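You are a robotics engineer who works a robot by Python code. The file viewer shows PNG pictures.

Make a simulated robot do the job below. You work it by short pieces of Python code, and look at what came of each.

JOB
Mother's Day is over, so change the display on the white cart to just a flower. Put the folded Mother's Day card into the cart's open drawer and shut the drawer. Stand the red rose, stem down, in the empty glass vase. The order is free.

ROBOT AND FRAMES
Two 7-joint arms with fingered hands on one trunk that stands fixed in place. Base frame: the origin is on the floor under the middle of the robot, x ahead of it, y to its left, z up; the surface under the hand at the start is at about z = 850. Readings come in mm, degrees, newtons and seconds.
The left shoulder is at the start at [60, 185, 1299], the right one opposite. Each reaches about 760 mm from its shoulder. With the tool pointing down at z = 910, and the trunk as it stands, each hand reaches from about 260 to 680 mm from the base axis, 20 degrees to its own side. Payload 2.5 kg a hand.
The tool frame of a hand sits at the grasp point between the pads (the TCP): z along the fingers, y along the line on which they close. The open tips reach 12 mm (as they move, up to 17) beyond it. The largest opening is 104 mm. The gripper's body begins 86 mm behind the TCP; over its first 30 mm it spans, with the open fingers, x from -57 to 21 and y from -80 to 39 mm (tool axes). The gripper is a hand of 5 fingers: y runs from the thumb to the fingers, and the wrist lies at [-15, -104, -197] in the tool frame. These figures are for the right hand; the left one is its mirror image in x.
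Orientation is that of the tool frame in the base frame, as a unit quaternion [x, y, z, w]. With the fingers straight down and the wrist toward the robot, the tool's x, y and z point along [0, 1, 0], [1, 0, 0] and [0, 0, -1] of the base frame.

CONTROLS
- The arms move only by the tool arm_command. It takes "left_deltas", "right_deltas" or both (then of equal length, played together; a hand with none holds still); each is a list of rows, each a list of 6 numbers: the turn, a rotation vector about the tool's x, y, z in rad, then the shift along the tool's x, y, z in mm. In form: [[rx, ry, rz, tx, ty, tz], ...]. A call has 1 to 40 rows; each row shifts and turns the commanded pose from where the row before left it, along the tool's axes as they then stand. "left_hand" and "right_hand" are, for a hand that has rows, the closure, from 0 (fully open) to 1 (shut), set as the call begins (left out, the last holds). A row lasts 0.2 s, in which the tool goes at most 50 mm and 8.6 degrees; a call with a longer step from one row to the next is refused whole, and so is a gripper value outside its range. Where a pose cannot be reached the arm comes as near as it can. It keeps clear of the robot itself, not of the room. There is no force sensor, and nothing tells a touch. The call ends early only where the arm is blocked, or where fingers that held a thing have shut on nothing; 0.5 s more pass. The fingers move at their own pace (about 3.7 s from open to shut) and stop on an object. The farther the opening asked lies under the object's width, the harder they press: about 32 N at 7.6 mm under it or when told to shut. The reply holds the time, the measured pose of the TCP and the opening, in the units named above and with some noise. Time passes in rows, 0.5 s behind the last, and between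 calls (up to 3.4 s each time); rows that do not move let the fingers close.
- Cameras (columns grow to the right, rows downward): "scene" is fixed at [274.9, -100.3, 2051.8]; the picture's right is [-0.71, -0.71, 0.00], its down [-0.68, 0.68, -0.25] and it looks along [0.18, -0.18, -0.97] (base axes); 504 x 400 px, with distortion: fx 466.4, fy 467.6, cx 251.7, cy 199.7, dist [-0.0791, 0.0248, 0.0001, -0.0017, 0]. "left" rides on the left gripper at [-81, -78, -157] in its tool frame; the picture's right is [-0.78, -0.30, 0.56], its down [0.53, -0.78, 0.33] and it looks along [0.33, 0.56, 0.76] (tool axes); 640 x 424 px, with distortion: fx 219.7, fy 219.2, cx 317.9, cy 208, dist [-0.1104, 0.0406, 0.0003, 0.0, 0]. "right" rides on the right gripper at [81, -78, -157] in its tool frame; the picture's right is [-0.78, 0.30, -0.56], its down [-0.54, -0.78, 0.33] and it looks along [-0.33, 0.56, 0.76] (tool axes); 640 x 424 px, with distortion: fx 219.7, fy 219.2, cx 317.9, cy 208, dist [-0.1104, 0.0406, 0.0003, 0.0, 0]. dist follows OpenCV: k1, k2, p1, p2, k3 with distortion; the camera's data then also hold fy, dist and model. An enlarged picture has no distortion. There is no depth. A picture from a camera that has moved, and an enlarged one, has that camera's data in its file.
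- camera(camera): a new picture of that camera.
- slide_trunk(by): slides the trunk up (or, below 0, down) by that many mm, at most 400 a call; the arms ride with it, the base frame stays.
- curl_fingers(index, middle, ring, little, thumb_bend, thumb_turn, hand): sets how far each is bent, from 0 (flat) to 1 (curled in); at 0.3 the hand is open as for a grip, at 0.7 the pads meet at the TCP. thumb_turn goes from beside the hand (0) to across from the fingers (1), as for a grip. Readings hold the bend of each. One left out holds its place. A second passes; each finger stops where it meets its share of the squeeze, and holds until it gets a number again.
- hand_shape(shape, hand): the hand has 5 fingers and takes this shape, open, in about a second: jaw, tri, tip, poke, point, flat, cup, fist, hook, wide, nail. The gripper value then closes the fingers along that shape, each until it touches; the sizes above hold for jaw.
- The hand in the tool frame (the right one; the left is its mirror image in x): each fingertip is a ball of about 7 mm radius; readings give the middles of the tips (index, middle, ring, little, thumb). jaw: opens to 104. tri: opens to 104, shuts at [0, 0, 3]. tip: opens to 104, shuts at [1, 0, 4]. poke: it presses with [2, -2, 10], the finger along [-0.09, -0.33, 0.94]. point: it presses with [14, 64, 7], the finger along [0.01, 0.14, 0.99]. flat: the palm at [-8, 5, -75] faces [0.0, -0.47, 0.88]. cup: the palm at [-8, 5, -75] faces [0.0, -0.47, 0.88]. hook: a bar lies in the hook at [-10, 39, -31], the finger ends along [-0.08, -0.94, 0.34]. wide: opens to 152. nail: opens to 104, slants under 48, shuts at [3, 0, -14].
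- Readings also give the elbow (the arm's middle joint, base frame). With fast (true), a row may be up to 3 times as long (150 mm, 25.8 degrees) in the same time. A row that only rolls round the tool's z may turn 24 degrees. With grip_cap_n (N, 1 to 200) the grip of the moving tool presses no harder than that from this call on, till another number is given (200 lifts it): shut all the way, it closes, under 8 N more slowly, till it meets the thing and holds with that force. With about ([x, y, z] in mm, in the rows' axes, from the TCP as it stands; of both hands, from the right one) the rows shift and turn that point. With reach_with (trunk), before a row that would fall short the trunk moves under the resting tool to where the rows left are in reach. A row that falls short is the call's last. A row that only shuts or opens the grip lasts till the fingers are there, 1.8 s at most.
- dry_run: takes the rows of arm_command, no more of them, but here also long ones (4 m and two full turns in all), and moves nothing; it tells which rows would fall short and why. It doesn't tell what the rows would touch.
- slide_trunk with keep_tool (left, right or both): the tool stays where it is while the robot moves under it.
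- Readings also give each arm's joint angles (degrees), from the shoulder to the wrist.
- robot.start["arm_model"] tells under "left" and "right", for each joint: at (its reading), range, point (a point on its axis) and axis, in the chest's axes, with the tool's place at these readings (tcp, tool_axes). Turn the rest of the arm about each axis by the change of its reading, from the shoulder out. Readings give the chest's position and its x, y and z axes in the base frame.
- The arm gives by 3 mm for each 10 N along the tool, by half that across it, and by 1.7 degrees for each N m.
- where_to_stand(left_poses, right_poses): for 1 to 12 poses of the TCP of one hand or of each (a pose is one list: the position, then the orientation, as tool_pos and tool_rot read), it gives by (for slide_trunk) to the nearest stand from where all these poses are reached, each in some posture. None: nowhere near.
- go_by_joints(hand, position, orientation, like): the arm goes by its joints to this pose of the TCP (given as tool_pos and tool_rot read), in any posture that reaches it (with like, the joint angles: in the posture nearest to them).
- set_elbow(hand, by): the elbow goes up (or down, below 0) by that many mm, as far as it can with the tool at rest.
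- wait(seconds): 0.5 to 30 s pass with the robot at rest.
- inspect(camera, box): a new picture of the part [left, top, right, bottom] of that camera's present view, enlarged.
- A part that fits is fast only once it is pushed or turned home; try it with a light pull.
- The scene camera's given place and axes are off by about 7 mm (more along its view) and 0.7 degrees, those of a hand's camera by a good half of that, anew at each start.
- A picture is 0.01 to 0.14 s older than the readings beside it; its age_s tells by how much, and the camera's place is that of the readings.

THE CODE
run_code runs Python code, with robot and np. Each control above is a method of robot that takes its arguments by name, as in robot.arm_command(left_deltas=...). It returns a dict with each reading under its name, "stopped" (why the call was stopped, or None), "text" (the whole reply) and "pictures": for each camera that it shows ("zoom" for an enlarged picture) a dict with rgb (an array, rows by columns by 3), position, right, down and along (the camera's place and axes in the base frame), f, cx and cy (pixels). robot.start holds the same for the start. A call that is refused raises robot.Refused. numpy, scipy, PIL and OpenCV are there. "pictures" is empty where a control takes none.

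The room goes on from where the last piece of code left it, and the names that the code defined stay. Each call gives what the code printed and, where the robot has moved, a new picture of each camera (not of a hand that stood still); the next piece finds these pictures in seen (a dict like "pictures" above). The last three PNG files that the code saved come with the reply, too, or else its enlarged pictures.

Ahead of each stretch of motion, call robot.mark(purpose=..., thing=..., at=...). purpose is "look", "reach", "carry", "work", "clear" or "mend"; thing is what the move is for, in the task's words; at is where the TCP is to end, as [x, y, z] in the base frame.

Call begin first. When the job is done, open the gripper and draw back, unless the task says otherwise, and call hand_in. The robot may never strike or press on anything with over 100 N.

Request:
begin()

```text
The code runs in /workdir/runs/start0.
clock: 0.0
left_tool_pos: [435.1, -80.5, 1317.4]
left_tool_rot: [0.706, 0.708, 0.0, 0.0]
left_width: 103.8
left_shape: jaw
left_bend: [0.3, 0.3, 0.3, 0.3, 0.3, 0.97]
left_fingertips: [[-5.3, 57.8, 3.1], [10.9, 59.0, 4.4], [27.6, 59.8, 0.1], [43.3, 57.2, -18.8], [0.0, -58.8, 1.5]]
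left_joint angles: [116.8, 2.4, -75.1, 81.4, 77.5, -102.6, 76.4]
left_elbow: [296.4, 173.3, 1423.1]
right_tool_pos: [352.0, -369.0, 1335.3]
right_tool_rot: [0.707, 0.707, 0.0, 0.0]
right_width: 103.8
right_shape: jaw
right_bend: [0.3, 0.3, 0.3, 0.3, 0.3, 0.97]
right_fingertips: [[6.1, 58.3, 3.7], [-11.2, 58.9, 4.0], [-28.3, 59.8, 0.4], [-43.0, 56.6, -19.2], [-0.8, -59.5, 2.6]]
right_joint angles: [25.2, 107.5, 13.8, 103.5, 107.0, -87.3, 17.0]
right_elbow: [39.1, -440.7, 1384.6]
trunk travel left (down, up): [-694.0, 246.0]
chest position: [-0.0, 0.0, 1299.0]
chest axes: [[1.0, 0.0002, 0.0], [-0.0002, 1.0, 0.0], [0.0, 0.0, 1.0]]
at 0 s; pictures: scene, right, left
```

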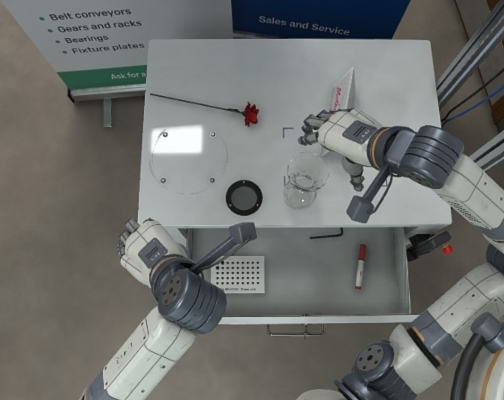

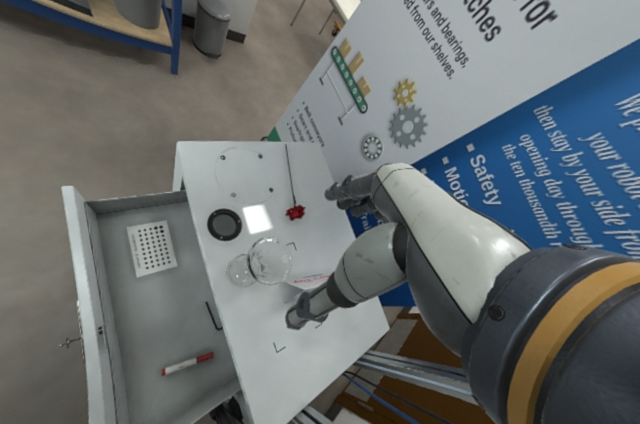

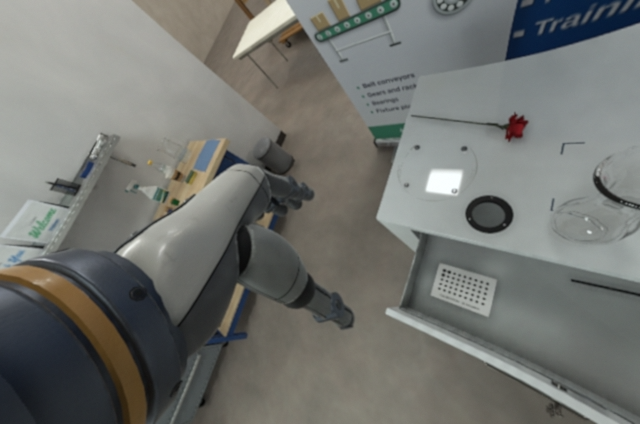

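```python
import numpy as np, cv2, json
from PIL import Image
print(robot.start.keys())
print(robot.start['arm_model'])
for k,p in robot.start['pictures'].items():
    print(k,{a:b for a,b in p.items() if a!='rgb'})
def save(p,name,s=1):
    im=Image.fromarray(p['rgb'] if isinstance(p,dict) else p)
    if s!=1: im=im.resize((int(im.width*s),int(im.height*s)),Image.LANCZOS)
    im.save(name)
z=robot.inspect(camera='scene',box=[130,20,470,360]); print(z['text']); 
zs=z['pictures']['zoom']; print(zs['rgb'].shape,{a:b for a,b in zs.items() if a!='rgb'})
save(zs,'a.png')
```

```text
dict_keys(['stopped', 'text', 'clock', 'left_tool_pos', 'left_tool_rot', 'left_width', 'left_shape', 'left_bend', 'left_fingertips', 'left_joint angles', 'left_elbow', 'right_tool_pos', 'right_tool_rot', 'right_width', 'right_shape', 'right_bend', 'right_fingertips', 'right_joint angles', 'right_elbow', 'trunk travel left (down, up)', 'chest position', 'chest axes', 'pictures', 'arm_model'])
{'left': {'at': [116.8, 2.38, -75.07, 81.41, 77.49, -102.59, 76.39], 'range': [[-66.0, 170.0], [-23.0, 147.0], [-147.0, 147.0], [2.0, 144.0], [-164.0, 164.0], [-115.0, 115.0], [-172.0, 172.0]], 'point': [[60.0, 126.2, 0.0], [60.0, 185.0, 0.0], [132.2, 188.4, 36.5], [299.2, 176.9, 126.6], [321.5, 101.7, 160.8], [331.0, -66.0, 216.0], [364.1, -65.9, 172.1]], 'axis': [[0.0, -1.0, 0.0], [-0.4509, 0.0, 0.8926], [-0.8918, -0.0416, -0.4505], [0.4452, -0.2575, -0.8576], [-0.0538, 0.9484, -0.3126], [-0.7762, -0.2367, -0.5844], [-0.6014, -0.0005, 0.7989]], 'slides': [False, False, False, False, False, False, False], 'tcp': [435.4, -80.9, 18.8], 'tool_axes': [[-0.0014, 1.0, -0.0003], [1.0, 0.0014, -0.0005], [-0.0005, -0.0004, -1.0]]}, 'right': {'at': [25.18, 107.53, 13.76, 103.51, 107.01, -87.33, 17.01], 'range': [[-66.0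, 170.0], [-23.0, 147.0], [-147.0, 147.0], [2.0, 144.0], [-164.0, 164.0], [-115.0, 115.0], [-172.0, 172.0]], 'point': [[60.0, -126.2, 0.0], [60.0, -185.0, 0.0], [49.6, -262.3, 22.1], [41.0, -441.0, 86.0], [108.0, -434.9, 138.9], [247.8, -383.2, 234.0], [280.9, -383.2, 190.1]], 'axis': [[0.0, -1.0, 0.0], [-0.9049, 0.0, -0.4256], [-0.1282, -0.9535, 0.2726], [-0.6093, 0.2926, 0.737], [0.7908, 0.2924, 0.5378], [0.2338, -0.9562, 0.176], [0.6019, 0.0002, -0.7986]], 'slides': [False, False, False, False, False, False, False], 'tcp': [352.2, -368.2, 36.7], 'tool_axes': [[-0.0003, 1.0, 0.0], [1.0, 0.0003, 0.0001], [0.0001, 0.0, -1.0]]}}
scene {'position': array([ 274.9, -100.3, 2051.8]), 'right': array([-0.7074, -0.7069,  0.    ]), 'down': array([-0.6844,  0.6848, -0.2503]), 'along': array([ 0.1769, -0.1771, -0.9682]), 'f': 466.4, 'cx': 251.7, 'cy': 199.7, 'fy': 467.6, 'dist': array([-0.0791,  0.0248,  0.0001, -0.0017,  0.    ]), 'model': 'radial', 'age_s': 0.119}
right {'position': array([ 274.1, -286.7, 1492.2]), 'right': array([ 0.2959, -0.7762,  0.5568]), 'down': array([-0.777 , -0.5346, -0.3324]), 'along': array([ 0.5557, -0.3342, -0.7612]), 'f': 219.7, 'cx': 317.9, 'cy': 208.0, 'fy': 219.2, 'dist': array([-0.1104,  0.0406,  0.0003,  0.    ,  0.    ]), 'model': 'radial', 'age_s': 0.047}
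left {'position': array([ 358.3, -161.1, 1474.9]), 'right': array([-0.2951, -0.7771, -0.5559]), 'down': array([-0.7772,  0.5337, -0.3334]), 'along': array([ 0.5557,  0.3337, -0.7615]), 'f': 219.7, 'cx': 317.9, 'cy': 208.0, 'fy': 219.2, 'dist': array([-0.1104,  0.0406,  0.0003,  0.    ,  0.    ]), 'model': 'radial', 'age_s': 0.049}
1.13 times; it has an f, cx and cy of its own
(396, 504, 3) {'position': array([ 274.9, -100.3, 2051.8]), 'right': array([-0.7074, -0.7069,  0.    ]), 'down': array([-0.6844,  0.6848, -0.2503]), 'along': array([ 0.1769, -0.1771, -0.9682]), 'f': 529.0, 'cx': 203.1, 'cy': 209.2, 'age_s': 0.119}
at 0 s; pictures: a.png
```

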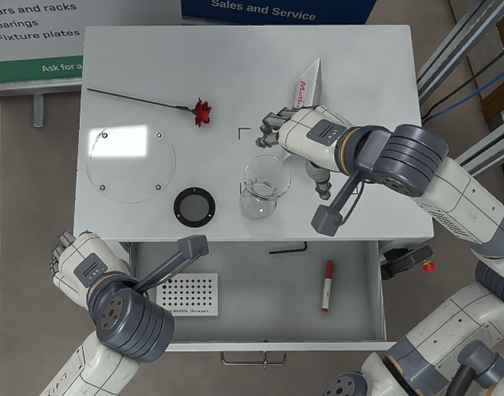

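```python
Z={}
def zoom(cam,box,name,s=2):
    z=robot.inspect(camera=cam,box=box)['pictures']['zoom']; Z[name]=z; save(z,name+'.png',s); print(name,z['rgb'].shape,z['f'],z['cx'],z['cy']); return z
zoom('scene',[140,70,270,170],'s_rose');zoom('scene',[265,130,355,220],'s_vase');zoom('scene',[280,55,400,175],'s_card')
```

```text
s_rose (396, 504, 3) 1792.9 432.9 505.7
s_vase (396, 504, 3) 2042.6 -5.0 306.4
s_card (396, 504, 3) 1511.6 -38.5 475.4
at 0 s; pictures: s_rose.png, s_vase.png, s_card.png
```

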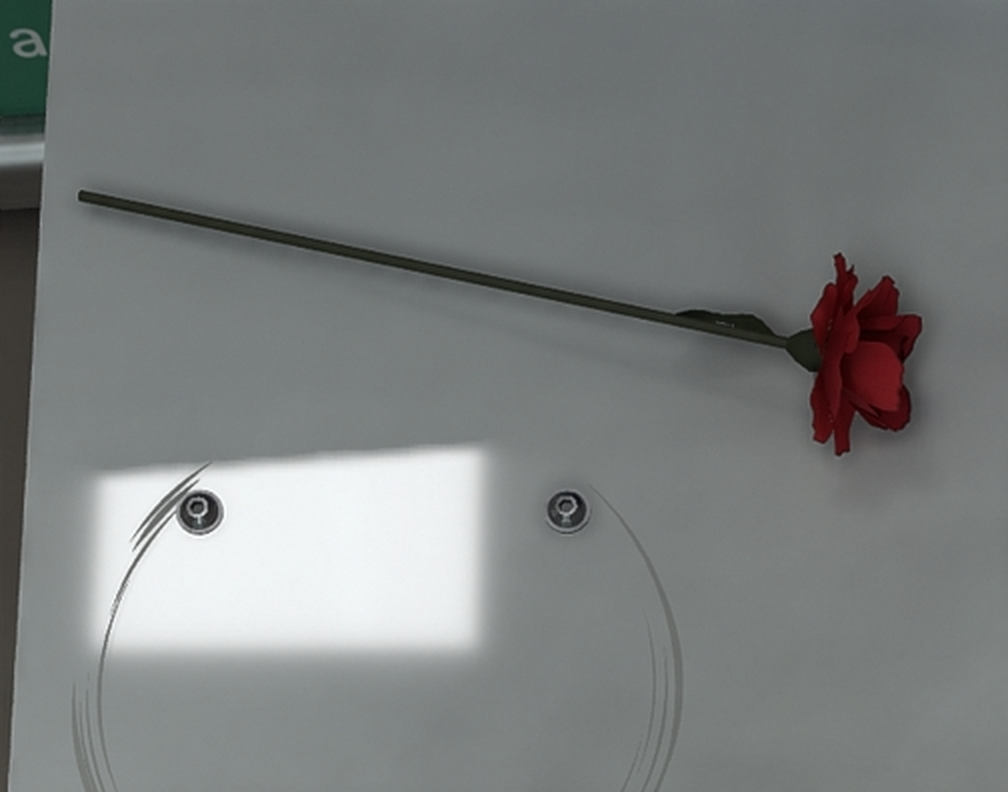

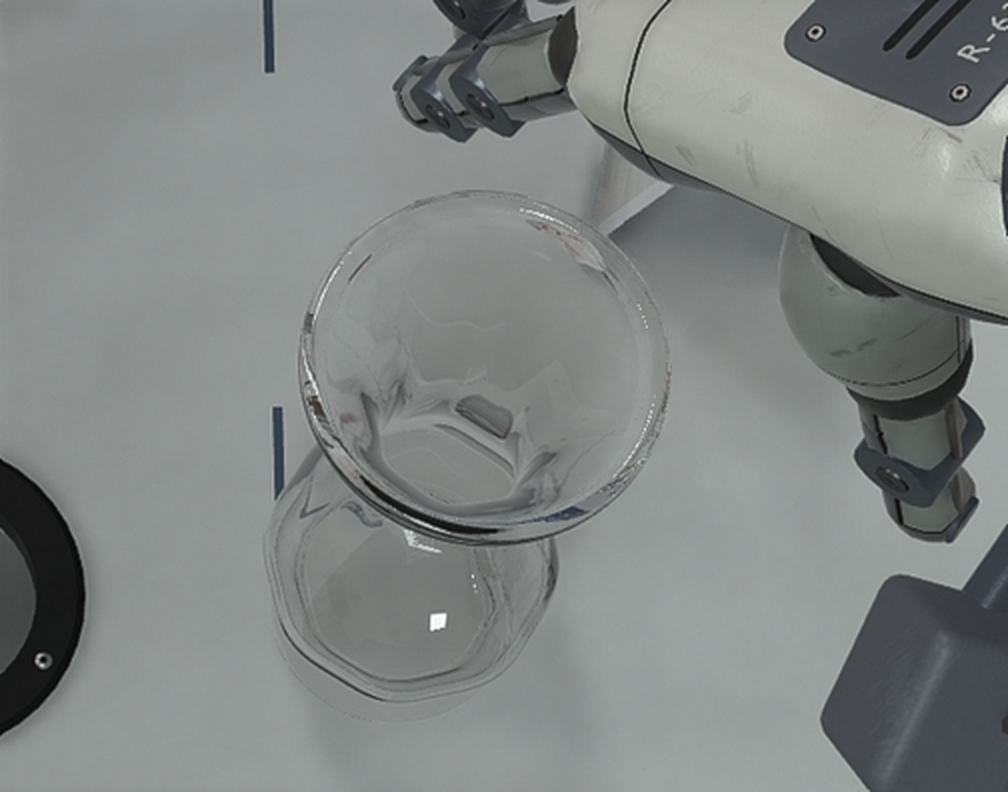

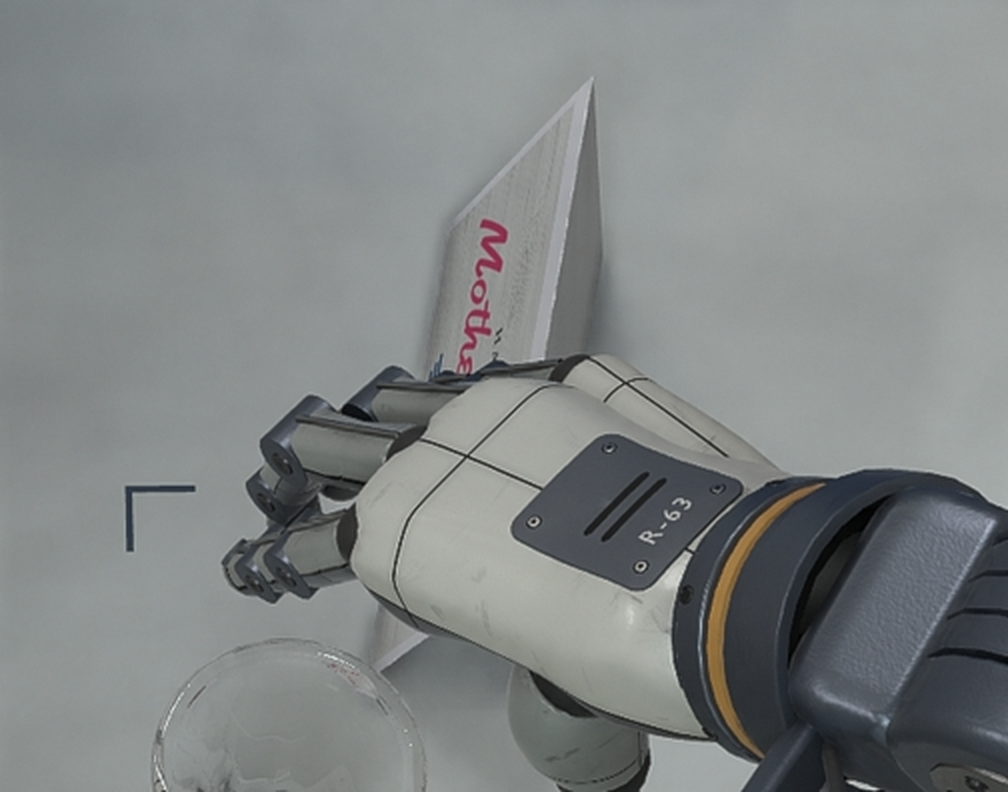

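```python
zoom('right',[240,135,345,230],'r_rose');zoom('right',[210,225,310,295],'r_vase');zoom('right',[260,245,370,335],'r_card')
```

```text
r_rose (422, 640, 3) 953.0 433.6 325.4
r_vase (422, 640, 3) 1259.4 664.5 -98.0
r_card (422, 640, 3) 973.0 333.6 -164.9
at 0 s; pictures: r_rose.png, r_vase.png, r_card.png
```

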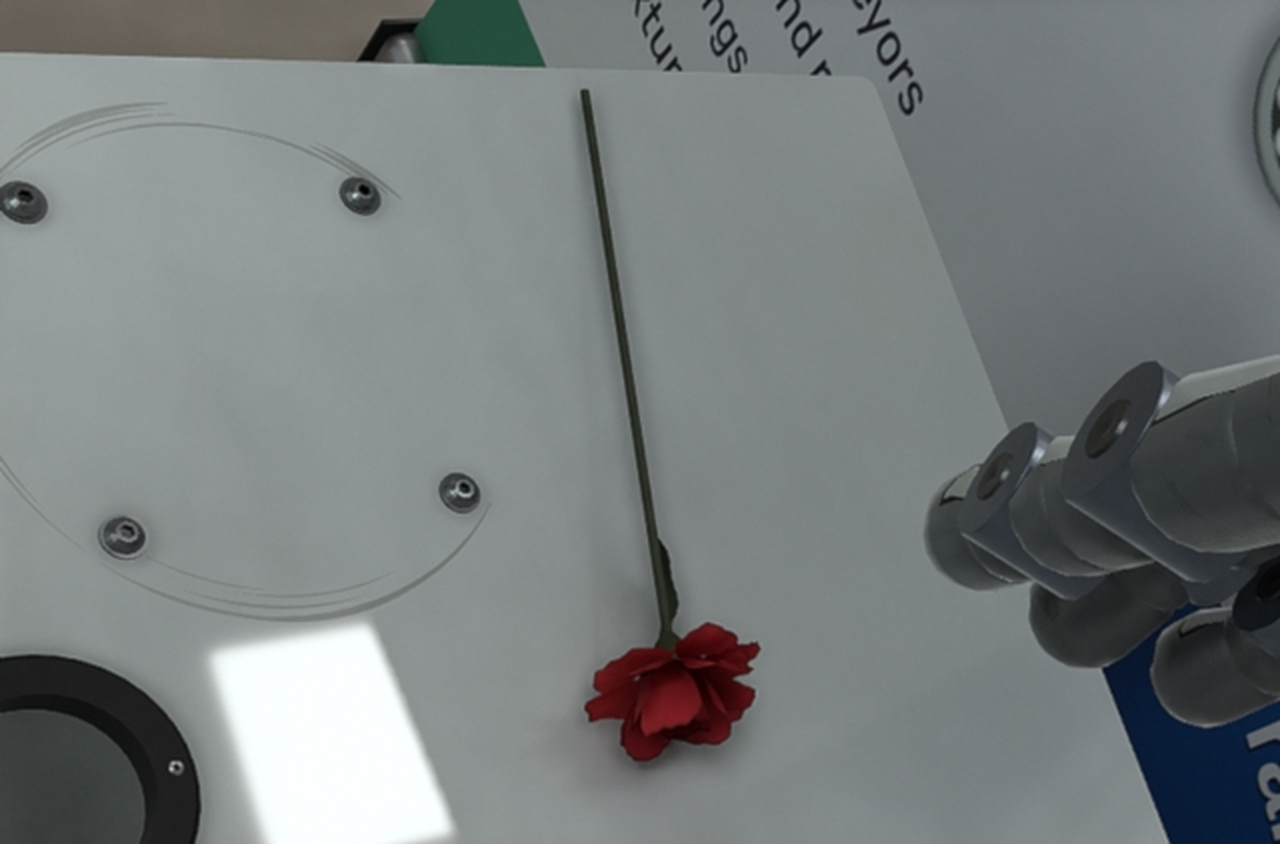

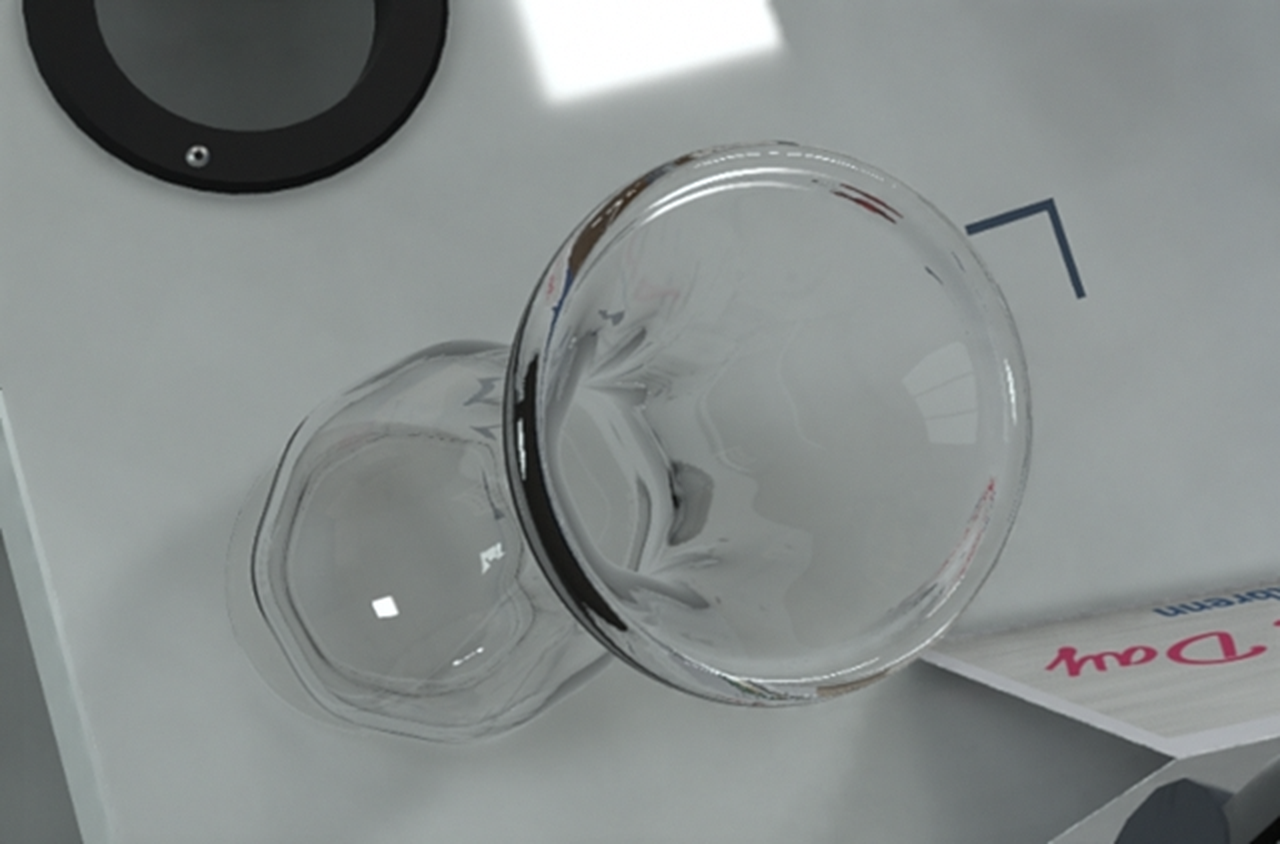

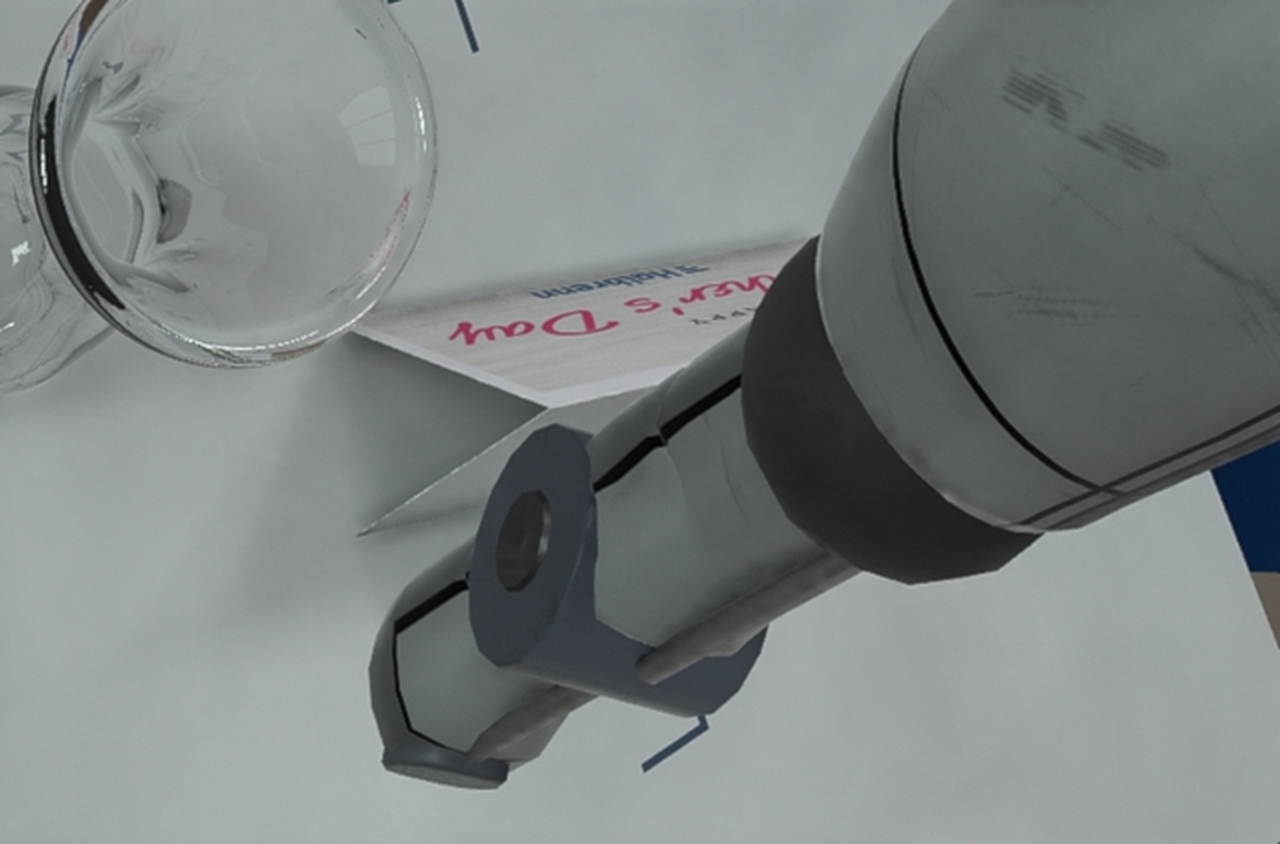

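```python
zoom('left',[400,80,540,170],'l_rose');zoom('left',[520,135,640,255],'l_vase');zoom('left',[370,220,640,424],'l_drawer')
```

```text
l_rose (422, 640, 3) 898.5 -342.2 573.7
l_vase (422, 640, 3) 715.8 -578.8 257.3
l_drawer (422, 640, 3) 419.0 -49.1 -23.1
at 0 s; pictures: l_rose.png, l_vase.png, l_drawer.png
```

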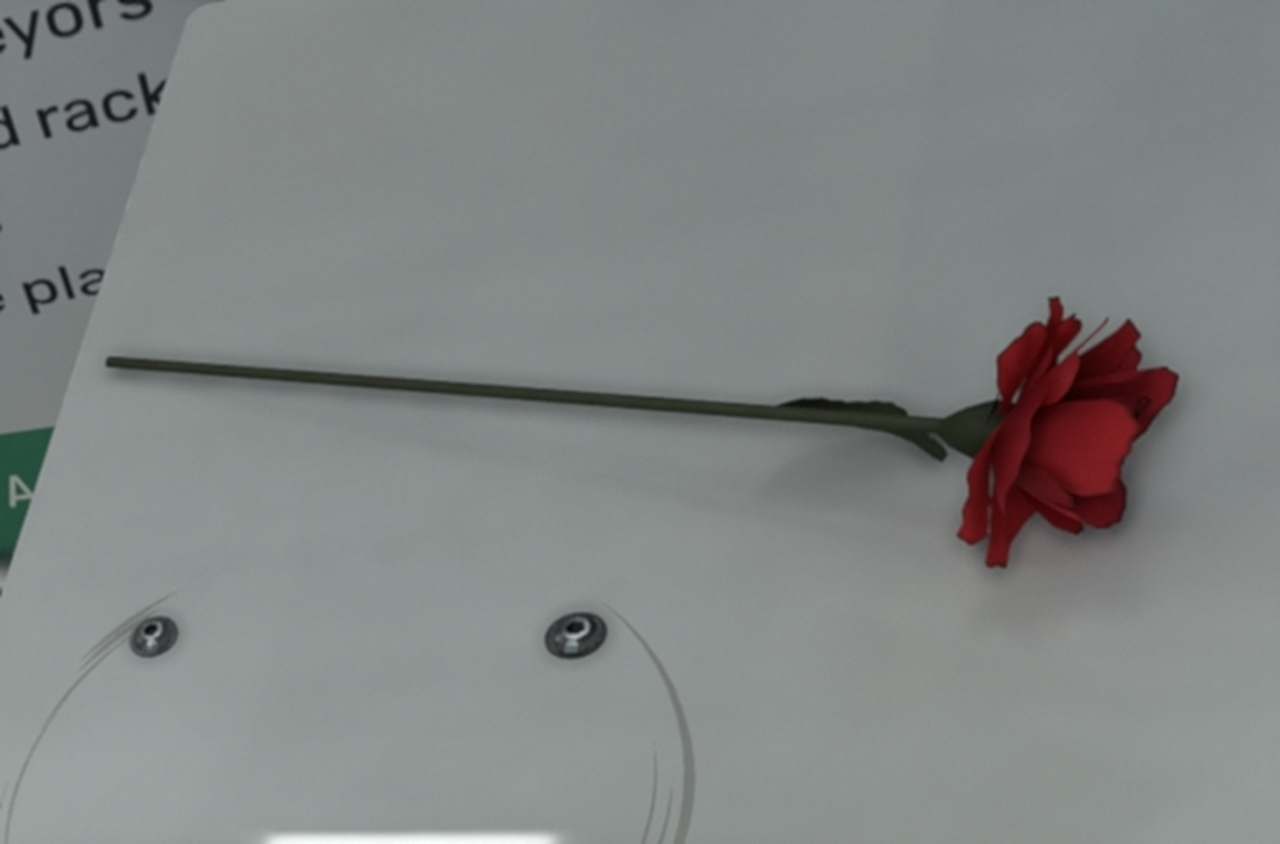

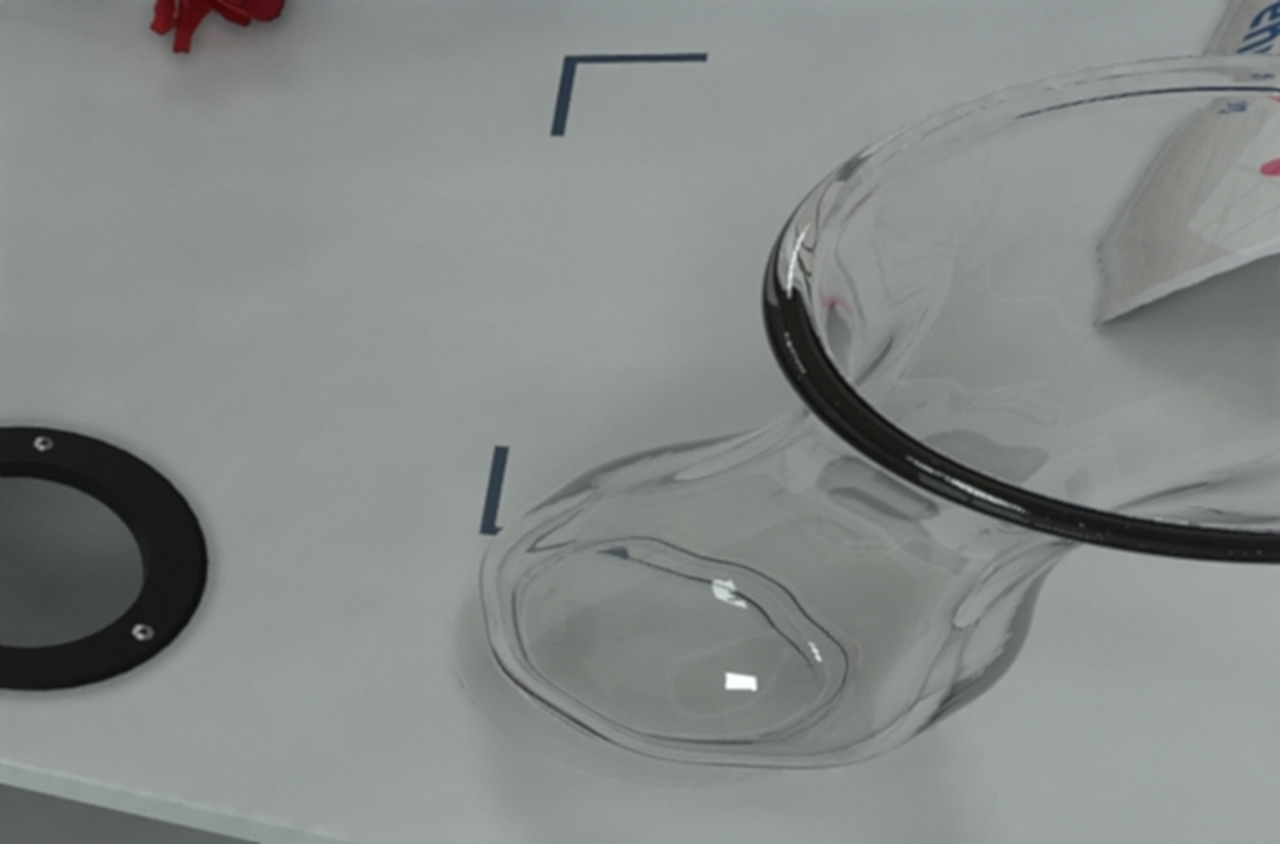

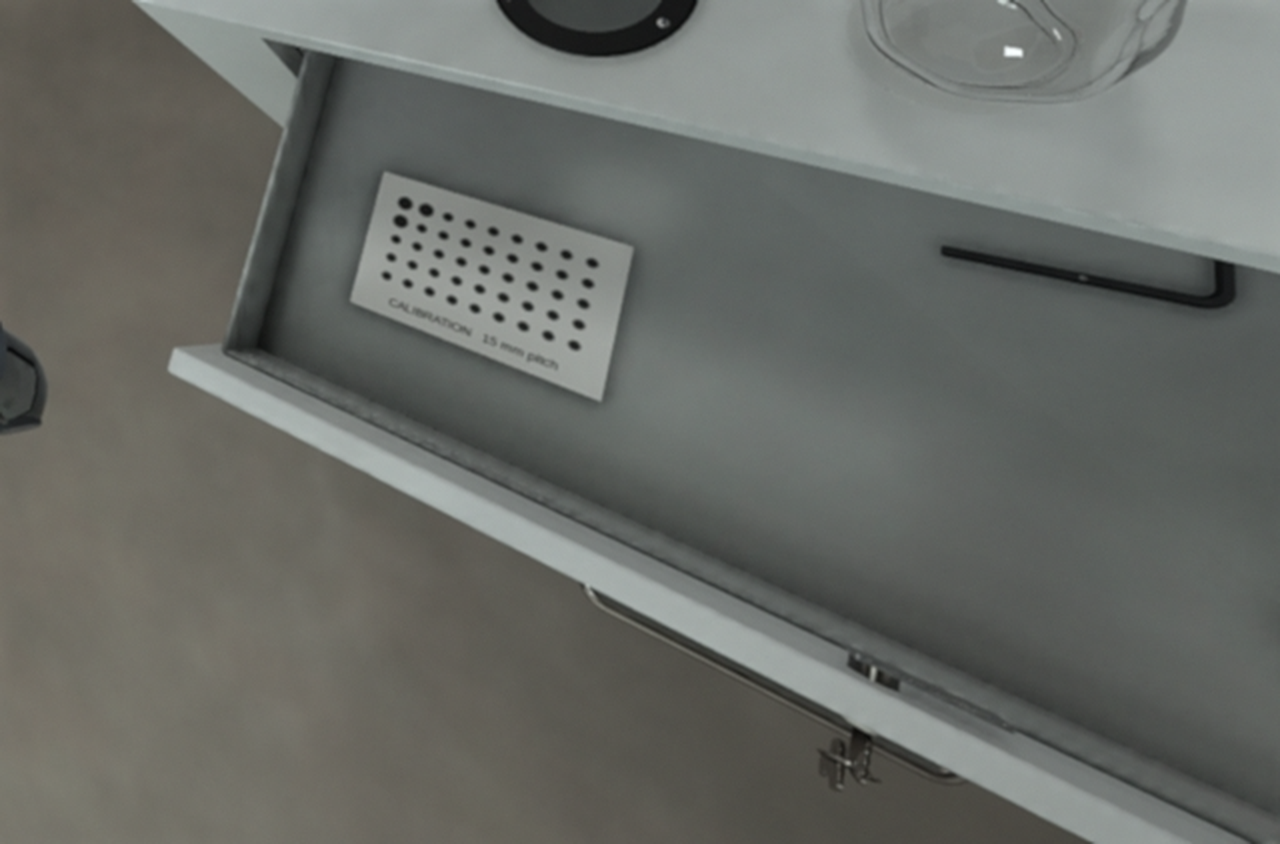

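```python
zoom('scene',[170,215,430,350],'s_drawer');zoom('right',[40,170,260,424],'r_drawer');zoom('right',[45,290,135,390],'r_key')
```

```text
s_drawer (396, 504, 3) 888.8 156.8 37.4
r_drawer (422, 640, 3) 338.2 593.7 62.9
r_key (422, 640, 3) 852.2 1265.1 -339.5
at 0 s; pictures: s_drawer.png, r_drawer.png, r_key.png
```

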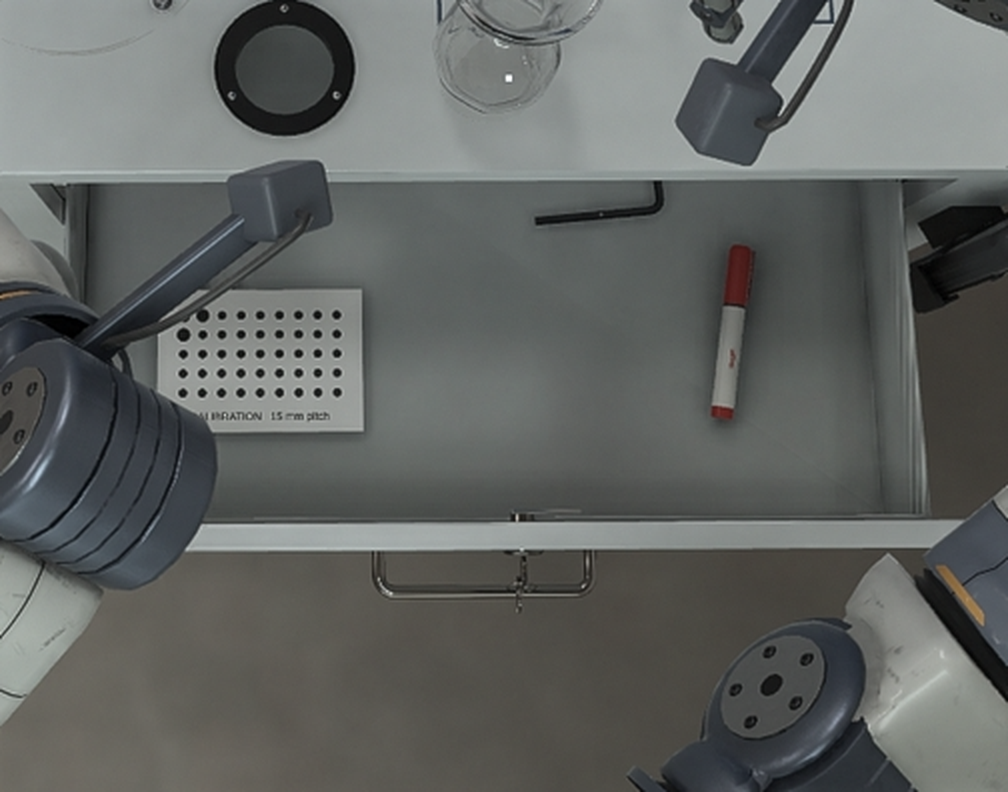

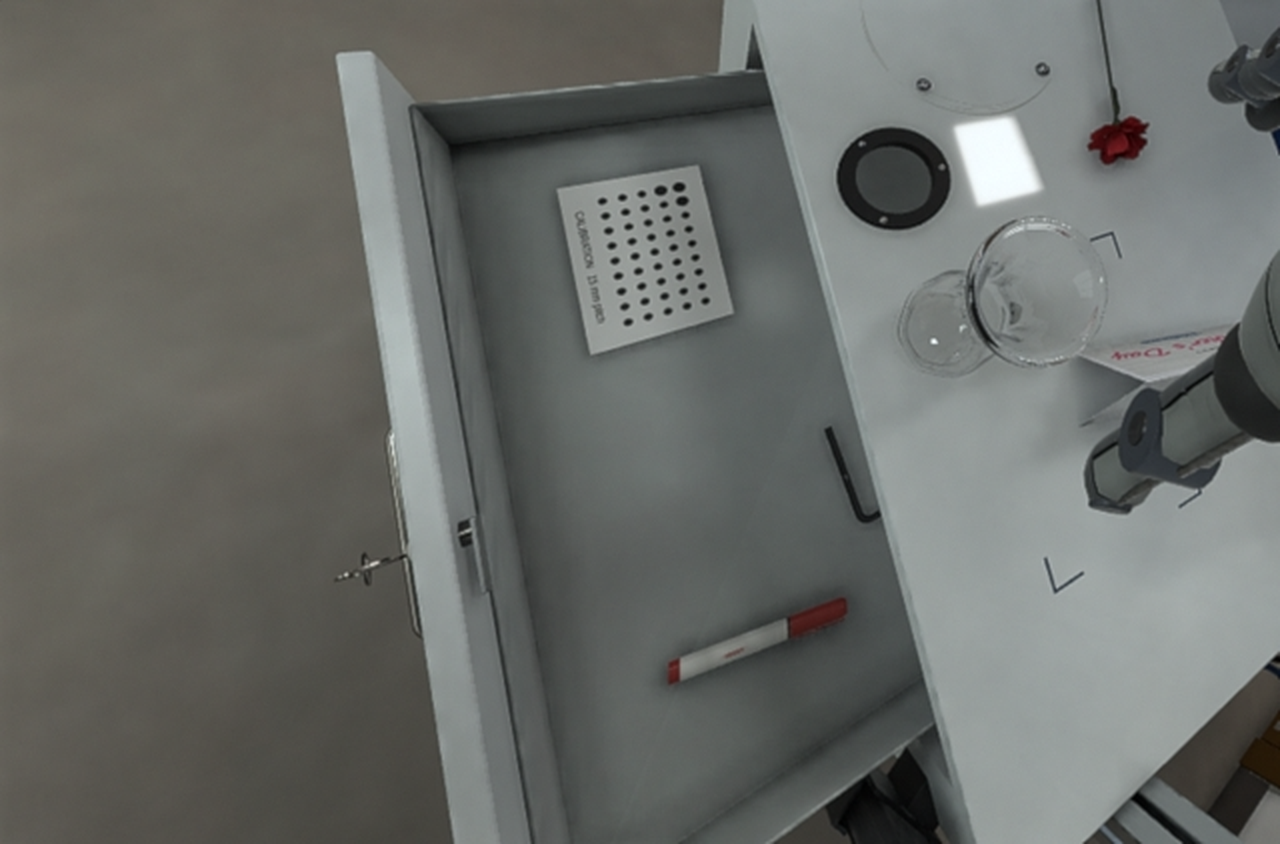

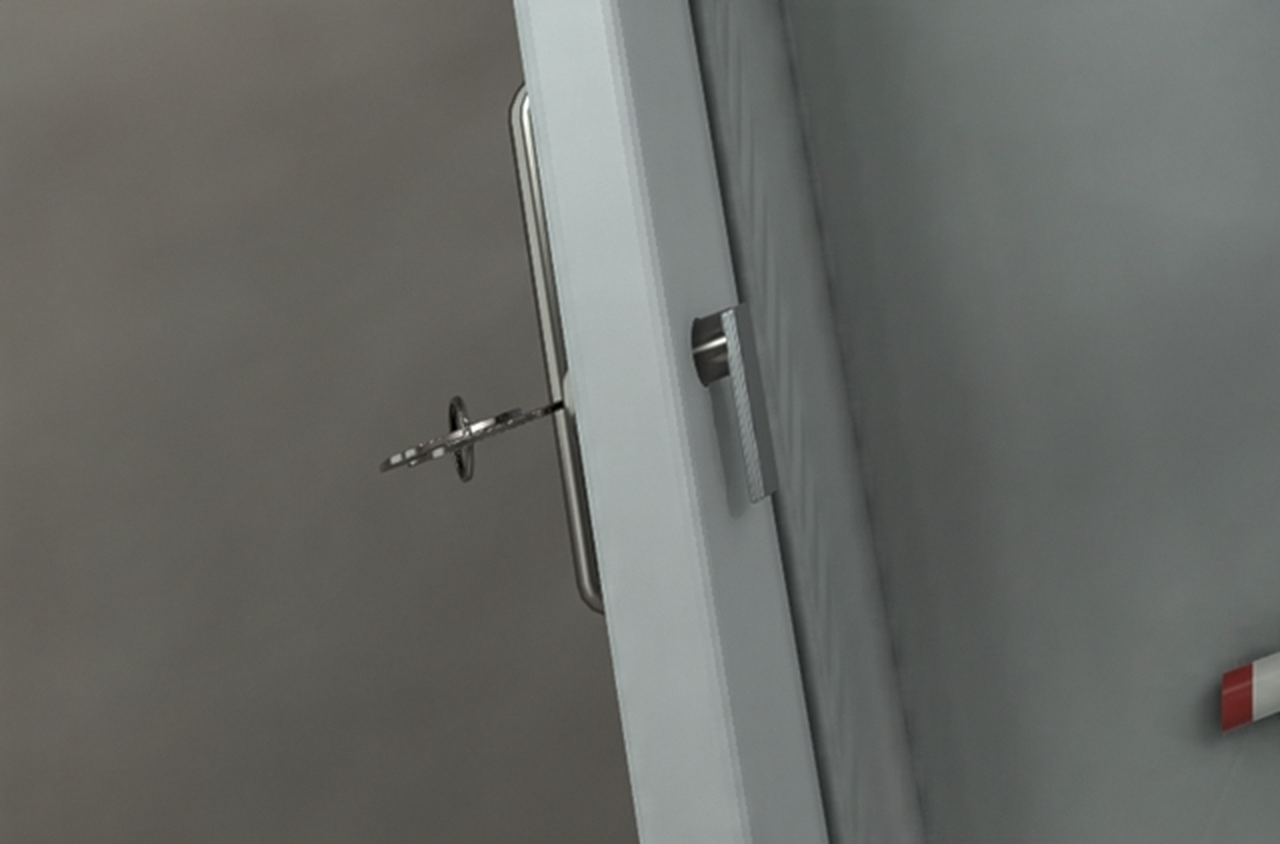

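```python
from scipy.spatial.transform import Rotation as Rot, Slerp
from scipy.optimize import least_squares
np.set_printoptions(precision=1,suppress=True,linewidth=150)
def camR(p):
    M=np.array([p['right'],p['down'],p['along']]).T
    u,s,vt=np.linalg.svd(M); return u@vt
COR={'s':np.zeros(6),'r':np.zeros(6),'l':np.zeros(6)}
def pose(name,cor=None):
    p=Z[name]; c=(cor or COR)[name[0]]; R=camR(p)
    return p['position']+R@c[3:], R@Rot.from_rotvec(c[:3]).as_matrix()
def ray(name,uv,cor=None,s=2):
    p=Z[name]; o,R=pose(name,cor); u=(uv[0]+.5)/s-.5; v=(uv[1]+.5)/s-.5
    d=R@np.array([(u-p['cx'])/p['f'],(v-p['cy'])/p['f'],1]); return o,d/np.linalg.norm(d)
def proj(name,X,cor=None,s=2):
    p=Z[name]; o,R=pose(name,cor); q=(np.asarray(X)-o)@R
    return np.stack([(q[...,0]/q[...,2]*p['f']+p['cx']+.5)*s-.5,(q[...,1]/q[...,2]*p['f']+p['cy']+.5)*s-.5],-1)
def tri(obs,cor=None):
    A=np.zeros((3,3));b=np.zeros(3);rs=[]
    for n,uv in obs.items():
        o,d=ray(n,uv,cor);M=np.eye(3)-np.outer(d,d);A+=M;b+=M@o;rs.append((o,M))
    X=np.linalg.solve(A,b); return X,np.array([np.linalg.norm(M@(X-o)) for o,M in rs])
def onz(name,uv,z):
    o,d=ray(name,uv); return o+d*(z-o[2])/d[2]
OBS={
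'scrA':{'s_rose':(199,508),'r_rose':(363,191),'l_rose':(151,629)},
'scrB':{'s_rose':(567,507),'r_rose':(464,488),'l_rose':(575,627)},
'stemend':{'s_rose':(80,195),'r_rose':(585,91),'l_rose':(107,361)},
'calyx':{'s_rose':(788,344),'r_rose':(667,630),'l_rose':(941,426)},
'brk':{'s_card':(126,487),'r_vase':(1053,199),'l_vase':(566,57)},
'ring1':{'s_vase':(43,660),'r_vase':(198,156),'l_vase':(142,632)},
'ring2':{'s_drawer':(284,8),'r_drawer':(942,167),'l_vase':(43,443)},
'cal1':{'s_drawer':(361,289),'r_drawer':(733,313),'l_drawer':(633,247)},
'cal2':{'s_drawer':(364,431),'r_drawer':(591,354),'l_drawer':(601,401)},
'cal3':{'r_drawer':(698,166),'l_drawer':(385,172)},
'cal4':{'r_drawer':(557,188),'l_drawer':(351,301)},
'allen':{'s_drawer':(535,221),'r_drawer':(828,428),'l_drawer':(942,251)},
'marker':{'s_drawer':(721,419),'r_drawer':(669,673)},
'frontLo':{'r_drawer':(338,54),'l_drawer':(168,370)},
'frontLi':{'r_drawer':(372,52),'l_drawer':(175,348)},
}
for k,o in OBS.items(): print(k,*tri(o))
def BA(OBS):
    keys=list(OBS); X0=np.array([tri(OBS[k])[0] for k in keys])
    def f(x):
        cor={'s':x[:6],'r':x[6:12],'l':x[12:18]};X=x[18:].reshape(-1,3);r=[]
        for k,P in zip(keys,X):
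            for n,uv in OBS[k].items(): r+=list((proj(n,P,cor)-uv)/1.5)
        r+=list(x[:3]/np.radians(.4))+list(x[3:6]/np.array([4,4,7]))
        for c in (x[6:12],x[12:18]): r+=list(c[:3]/np.radians(.25))+list(c[3:]/np.array([2.3,2.3,4]))
        return np.array(r)
    s=least_squares(f,np.r_[np.zeros(18),X0.ravel()],x_scale='jac',loss='soft_l1')
    return {'s':s.x[:6],'r':s.x[6:12],'l':s.x[12:18]}
COR=BA(OBS)
for k,c in COR.items(): print(k,np.round(np.degrees(c[:3]),2).tolist(),c[3:])
P={}
for k,o in OBS.items(): P[k]=tri(o)[0]; print(k,*tri(o))
```

```text
scrA [ 803.5 -286.2  833.8] [0.9 0.7 1.2]
scrB [ 709.2 -382.7  831.2] [1.9 0.4 1.5]
stemend [ 927.3 -340.2  834.5] [2.  1.2 1.4]
calyx [ 686.7 -476.6  860.5] [3.  0.8 2.3]
brk [ 581.2 -538.7  825. ] [4.8 2.  2.9]
ring1 [ 473.7 -325.5  824.1] [3.4 1.3 2.5]
ring2 [ 547.  -344.9  824.9] [2.7 1.2 2.5]
cal1 [ 376.7 -259.   639.3] [5.9 3.8 2.3]
cal2 [ 298.  -180.9  654.2] [4.8 3.7 2.6]
cal3 [ 491.8 -142.8  623.1] [0.6 0.6]
cal4 [411.4 -63.5 632.9] [0.5 0.5]
allen [ 315.1 -399.2  634.4] [7.  4.4 3.1]
marker [ 117.9 -374.5  717.1] [4.2 4.2]
frontLo [405.9  57.9 788.6] [0. 0.]
frontLi [417.2  45.7 789.7] [0.1 0.1]
s [-0.13, 0.2, 0.29] [ 1.7  1.6 -1.4]
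r [0.18, -0.05, 0.13] [-0.8 -0.1  0.6]
l [-0.15, 0.24, -0.12] [-0.1 -1.1 -0.5]
scrA [ 784.8 -284.1  859.4] [0.1 0.3 0.4]
scrB [ 691.4 -376.3  861. ] [0.2 0.2 0.2]
stemend [ 906.8 -337.   857.1] [0.1 0.1 0.2]
calyx [ 670.7 -467.3  887.3] [0.4 0.4 0.4]
brk [ 568.4 -526.5  854.6] [0.3 0.3 0.2]
ring1 [ 464.2 -320.4  858.5] [0.  0.  0.1]
ring2 [ 534.  -338.8  860.2] [0.5 0.4 0.3]
cal1 [ 372.  -257.3  673. ] [0.4 0.6 0.3]
cal2 [ 295.8 -181.6  672.1] [0.8 0.6 0.4]
cal3 [ 482.7 -147.3  668.3] [0.4 0.4]
cal4 [406.4 -72.4 678.3] [0.3 0.3]
allen [ 312.3 -393.3  664.9] [0.4 0.3 0.2]
marker [ 106.4 -381.3  663.1] [0.3 0.3]
frontLo [401.6  44.1 822.2] [0. 0.]
frontLi [412.3  32.5 823. ] [0. 0.]
at 0 s; pictures: none, as the robot has not moved
```

```python
ZT=854
cNL=onz('s_card',(372,672),ZT); print('NL',cNL,onz('l_vase',(1097,324),ZT),onz('r_vase',(915,657),ZT))
cNR=onz('r_card',(358,536),ZT); print('NR',cNR)
cFL=onz('s_card',(451,228),ZT); print('FL',cFL)
cFR=onz('s_card',(603,258),ZT); print('FR',cFR)
for z in (920,940,950,960,970,980,1000):
    print(z,'far',onz('s_card',(593,77),z),'near',onz('r_card',(548,407),z),'mid',onz('s_card',(545,357),z))
print((cFL+cFR)/2,(cNL+cNR)/2)
# vase rim
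rim={'s_vase':[(299,365),(485,190),(671,370),(490,545),(355,242),(610,238),(612,500),(350,490)],
'r_vase':[(503,420),(765,141),(1031,430),(770,707),(580,225),(950,222),(950,627),(575,620)],
'l_vase':[(763,300),(850,158),(1020,80),(1200,55),(850,445),(1030,533),(1240,563)]}
def f(x):
    r=[]
    for n,l in rim.items():
        for uv in l: r.append(np.linalg.norm(onz(n,uv,x[2])[:2]-x[:2])-x[3])
    return r
s=least_squares(f,[400,-430,1050,50]);print('rim',s.x,s.fun)
print('base',onz('s_vase',(400,600),ZT),onz('r_vase',(385,575),ZT),onz('l_vase',(650,660),ZT))
```

```text
NL [ 437.7 -538.7  854. ] [ 433.6 -539.9  854. ] [ 437.2 -540.1  854. ]
NR [ 380.2 -570.7  854. ]
FL [ 551.8 -714.   854. ]
FR [ 495.1 -749.9  854. ]
920 far [ 540.9 -773.4  920. ] near [ 426.9 -587.5  920. ] mid [ 470.3 -664.3  920. ]
940 far [ 536.1 -761.6  940. ] near [ 421.5 -577.   940. ] mid [ 466.8 -654.3  940. ]
950 far [ 533.8 -755.6  950. ] near [ 418.8 -571.7  950. ] mid [ 465.1 -649.3  950. ]
960 far [ 531.4 -749.7  960. ] near [ 416.2 -566.4  960. ] mid [ 463.3 -644.3  960. ]
970 far [ 529.  -743.7  970. ] near [ 413.5 -561.1  970. ] mid [ 461.6 -639.4  970. ]
980 far [ 526.6 -737.8  980. ] near [ 410.8 -555.9  980. ] mid [ 459.8 -634.4  980. ]
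1000 far [ 521.9 -725.9 1000. ] near [ 405.5 -545.3 1000. ] mid [ 456.4 -624.4 1000. ]
[ 523.5 -731.9  854. ] [ 409.  -554.7  854. ]
rim [ 402.1 -408.2 1089.1   46.1] [-0.3 -0.   0.  -0.1 -1.1  0.4 -0.2  0.5 -0.4  0.1  0.3 -0.4 -0.4  0.2 -0.3 -0.2 -0.1 -0.2  0.5  0.3  0.3  0.9  0.1]
base [ 401.1 -410.7  854. ] [ 399.2 -407.4  854. ] [ 400.6 -410.7  854. ]
at 0 s; pictures: none, as the robot has not moved
```

```python
zoom('left',[398,220,440,256],'l_c1');zoom('right',[160,160,205,205],'r_c1');zoom('scene',[390,212,450,262],'s_c2')
```

```text
l_c1 (422, 640, 3) 2459.4 -844.7 -136.2
r_c1 (422, 640, 3) 1945.8 1573.2 450.1
s_c2 (396, 504, 3) 3626.8 -1075.1 -96.0
at 0 s; pictures: l_c1.png, r_c1.png, s_c2.png
```

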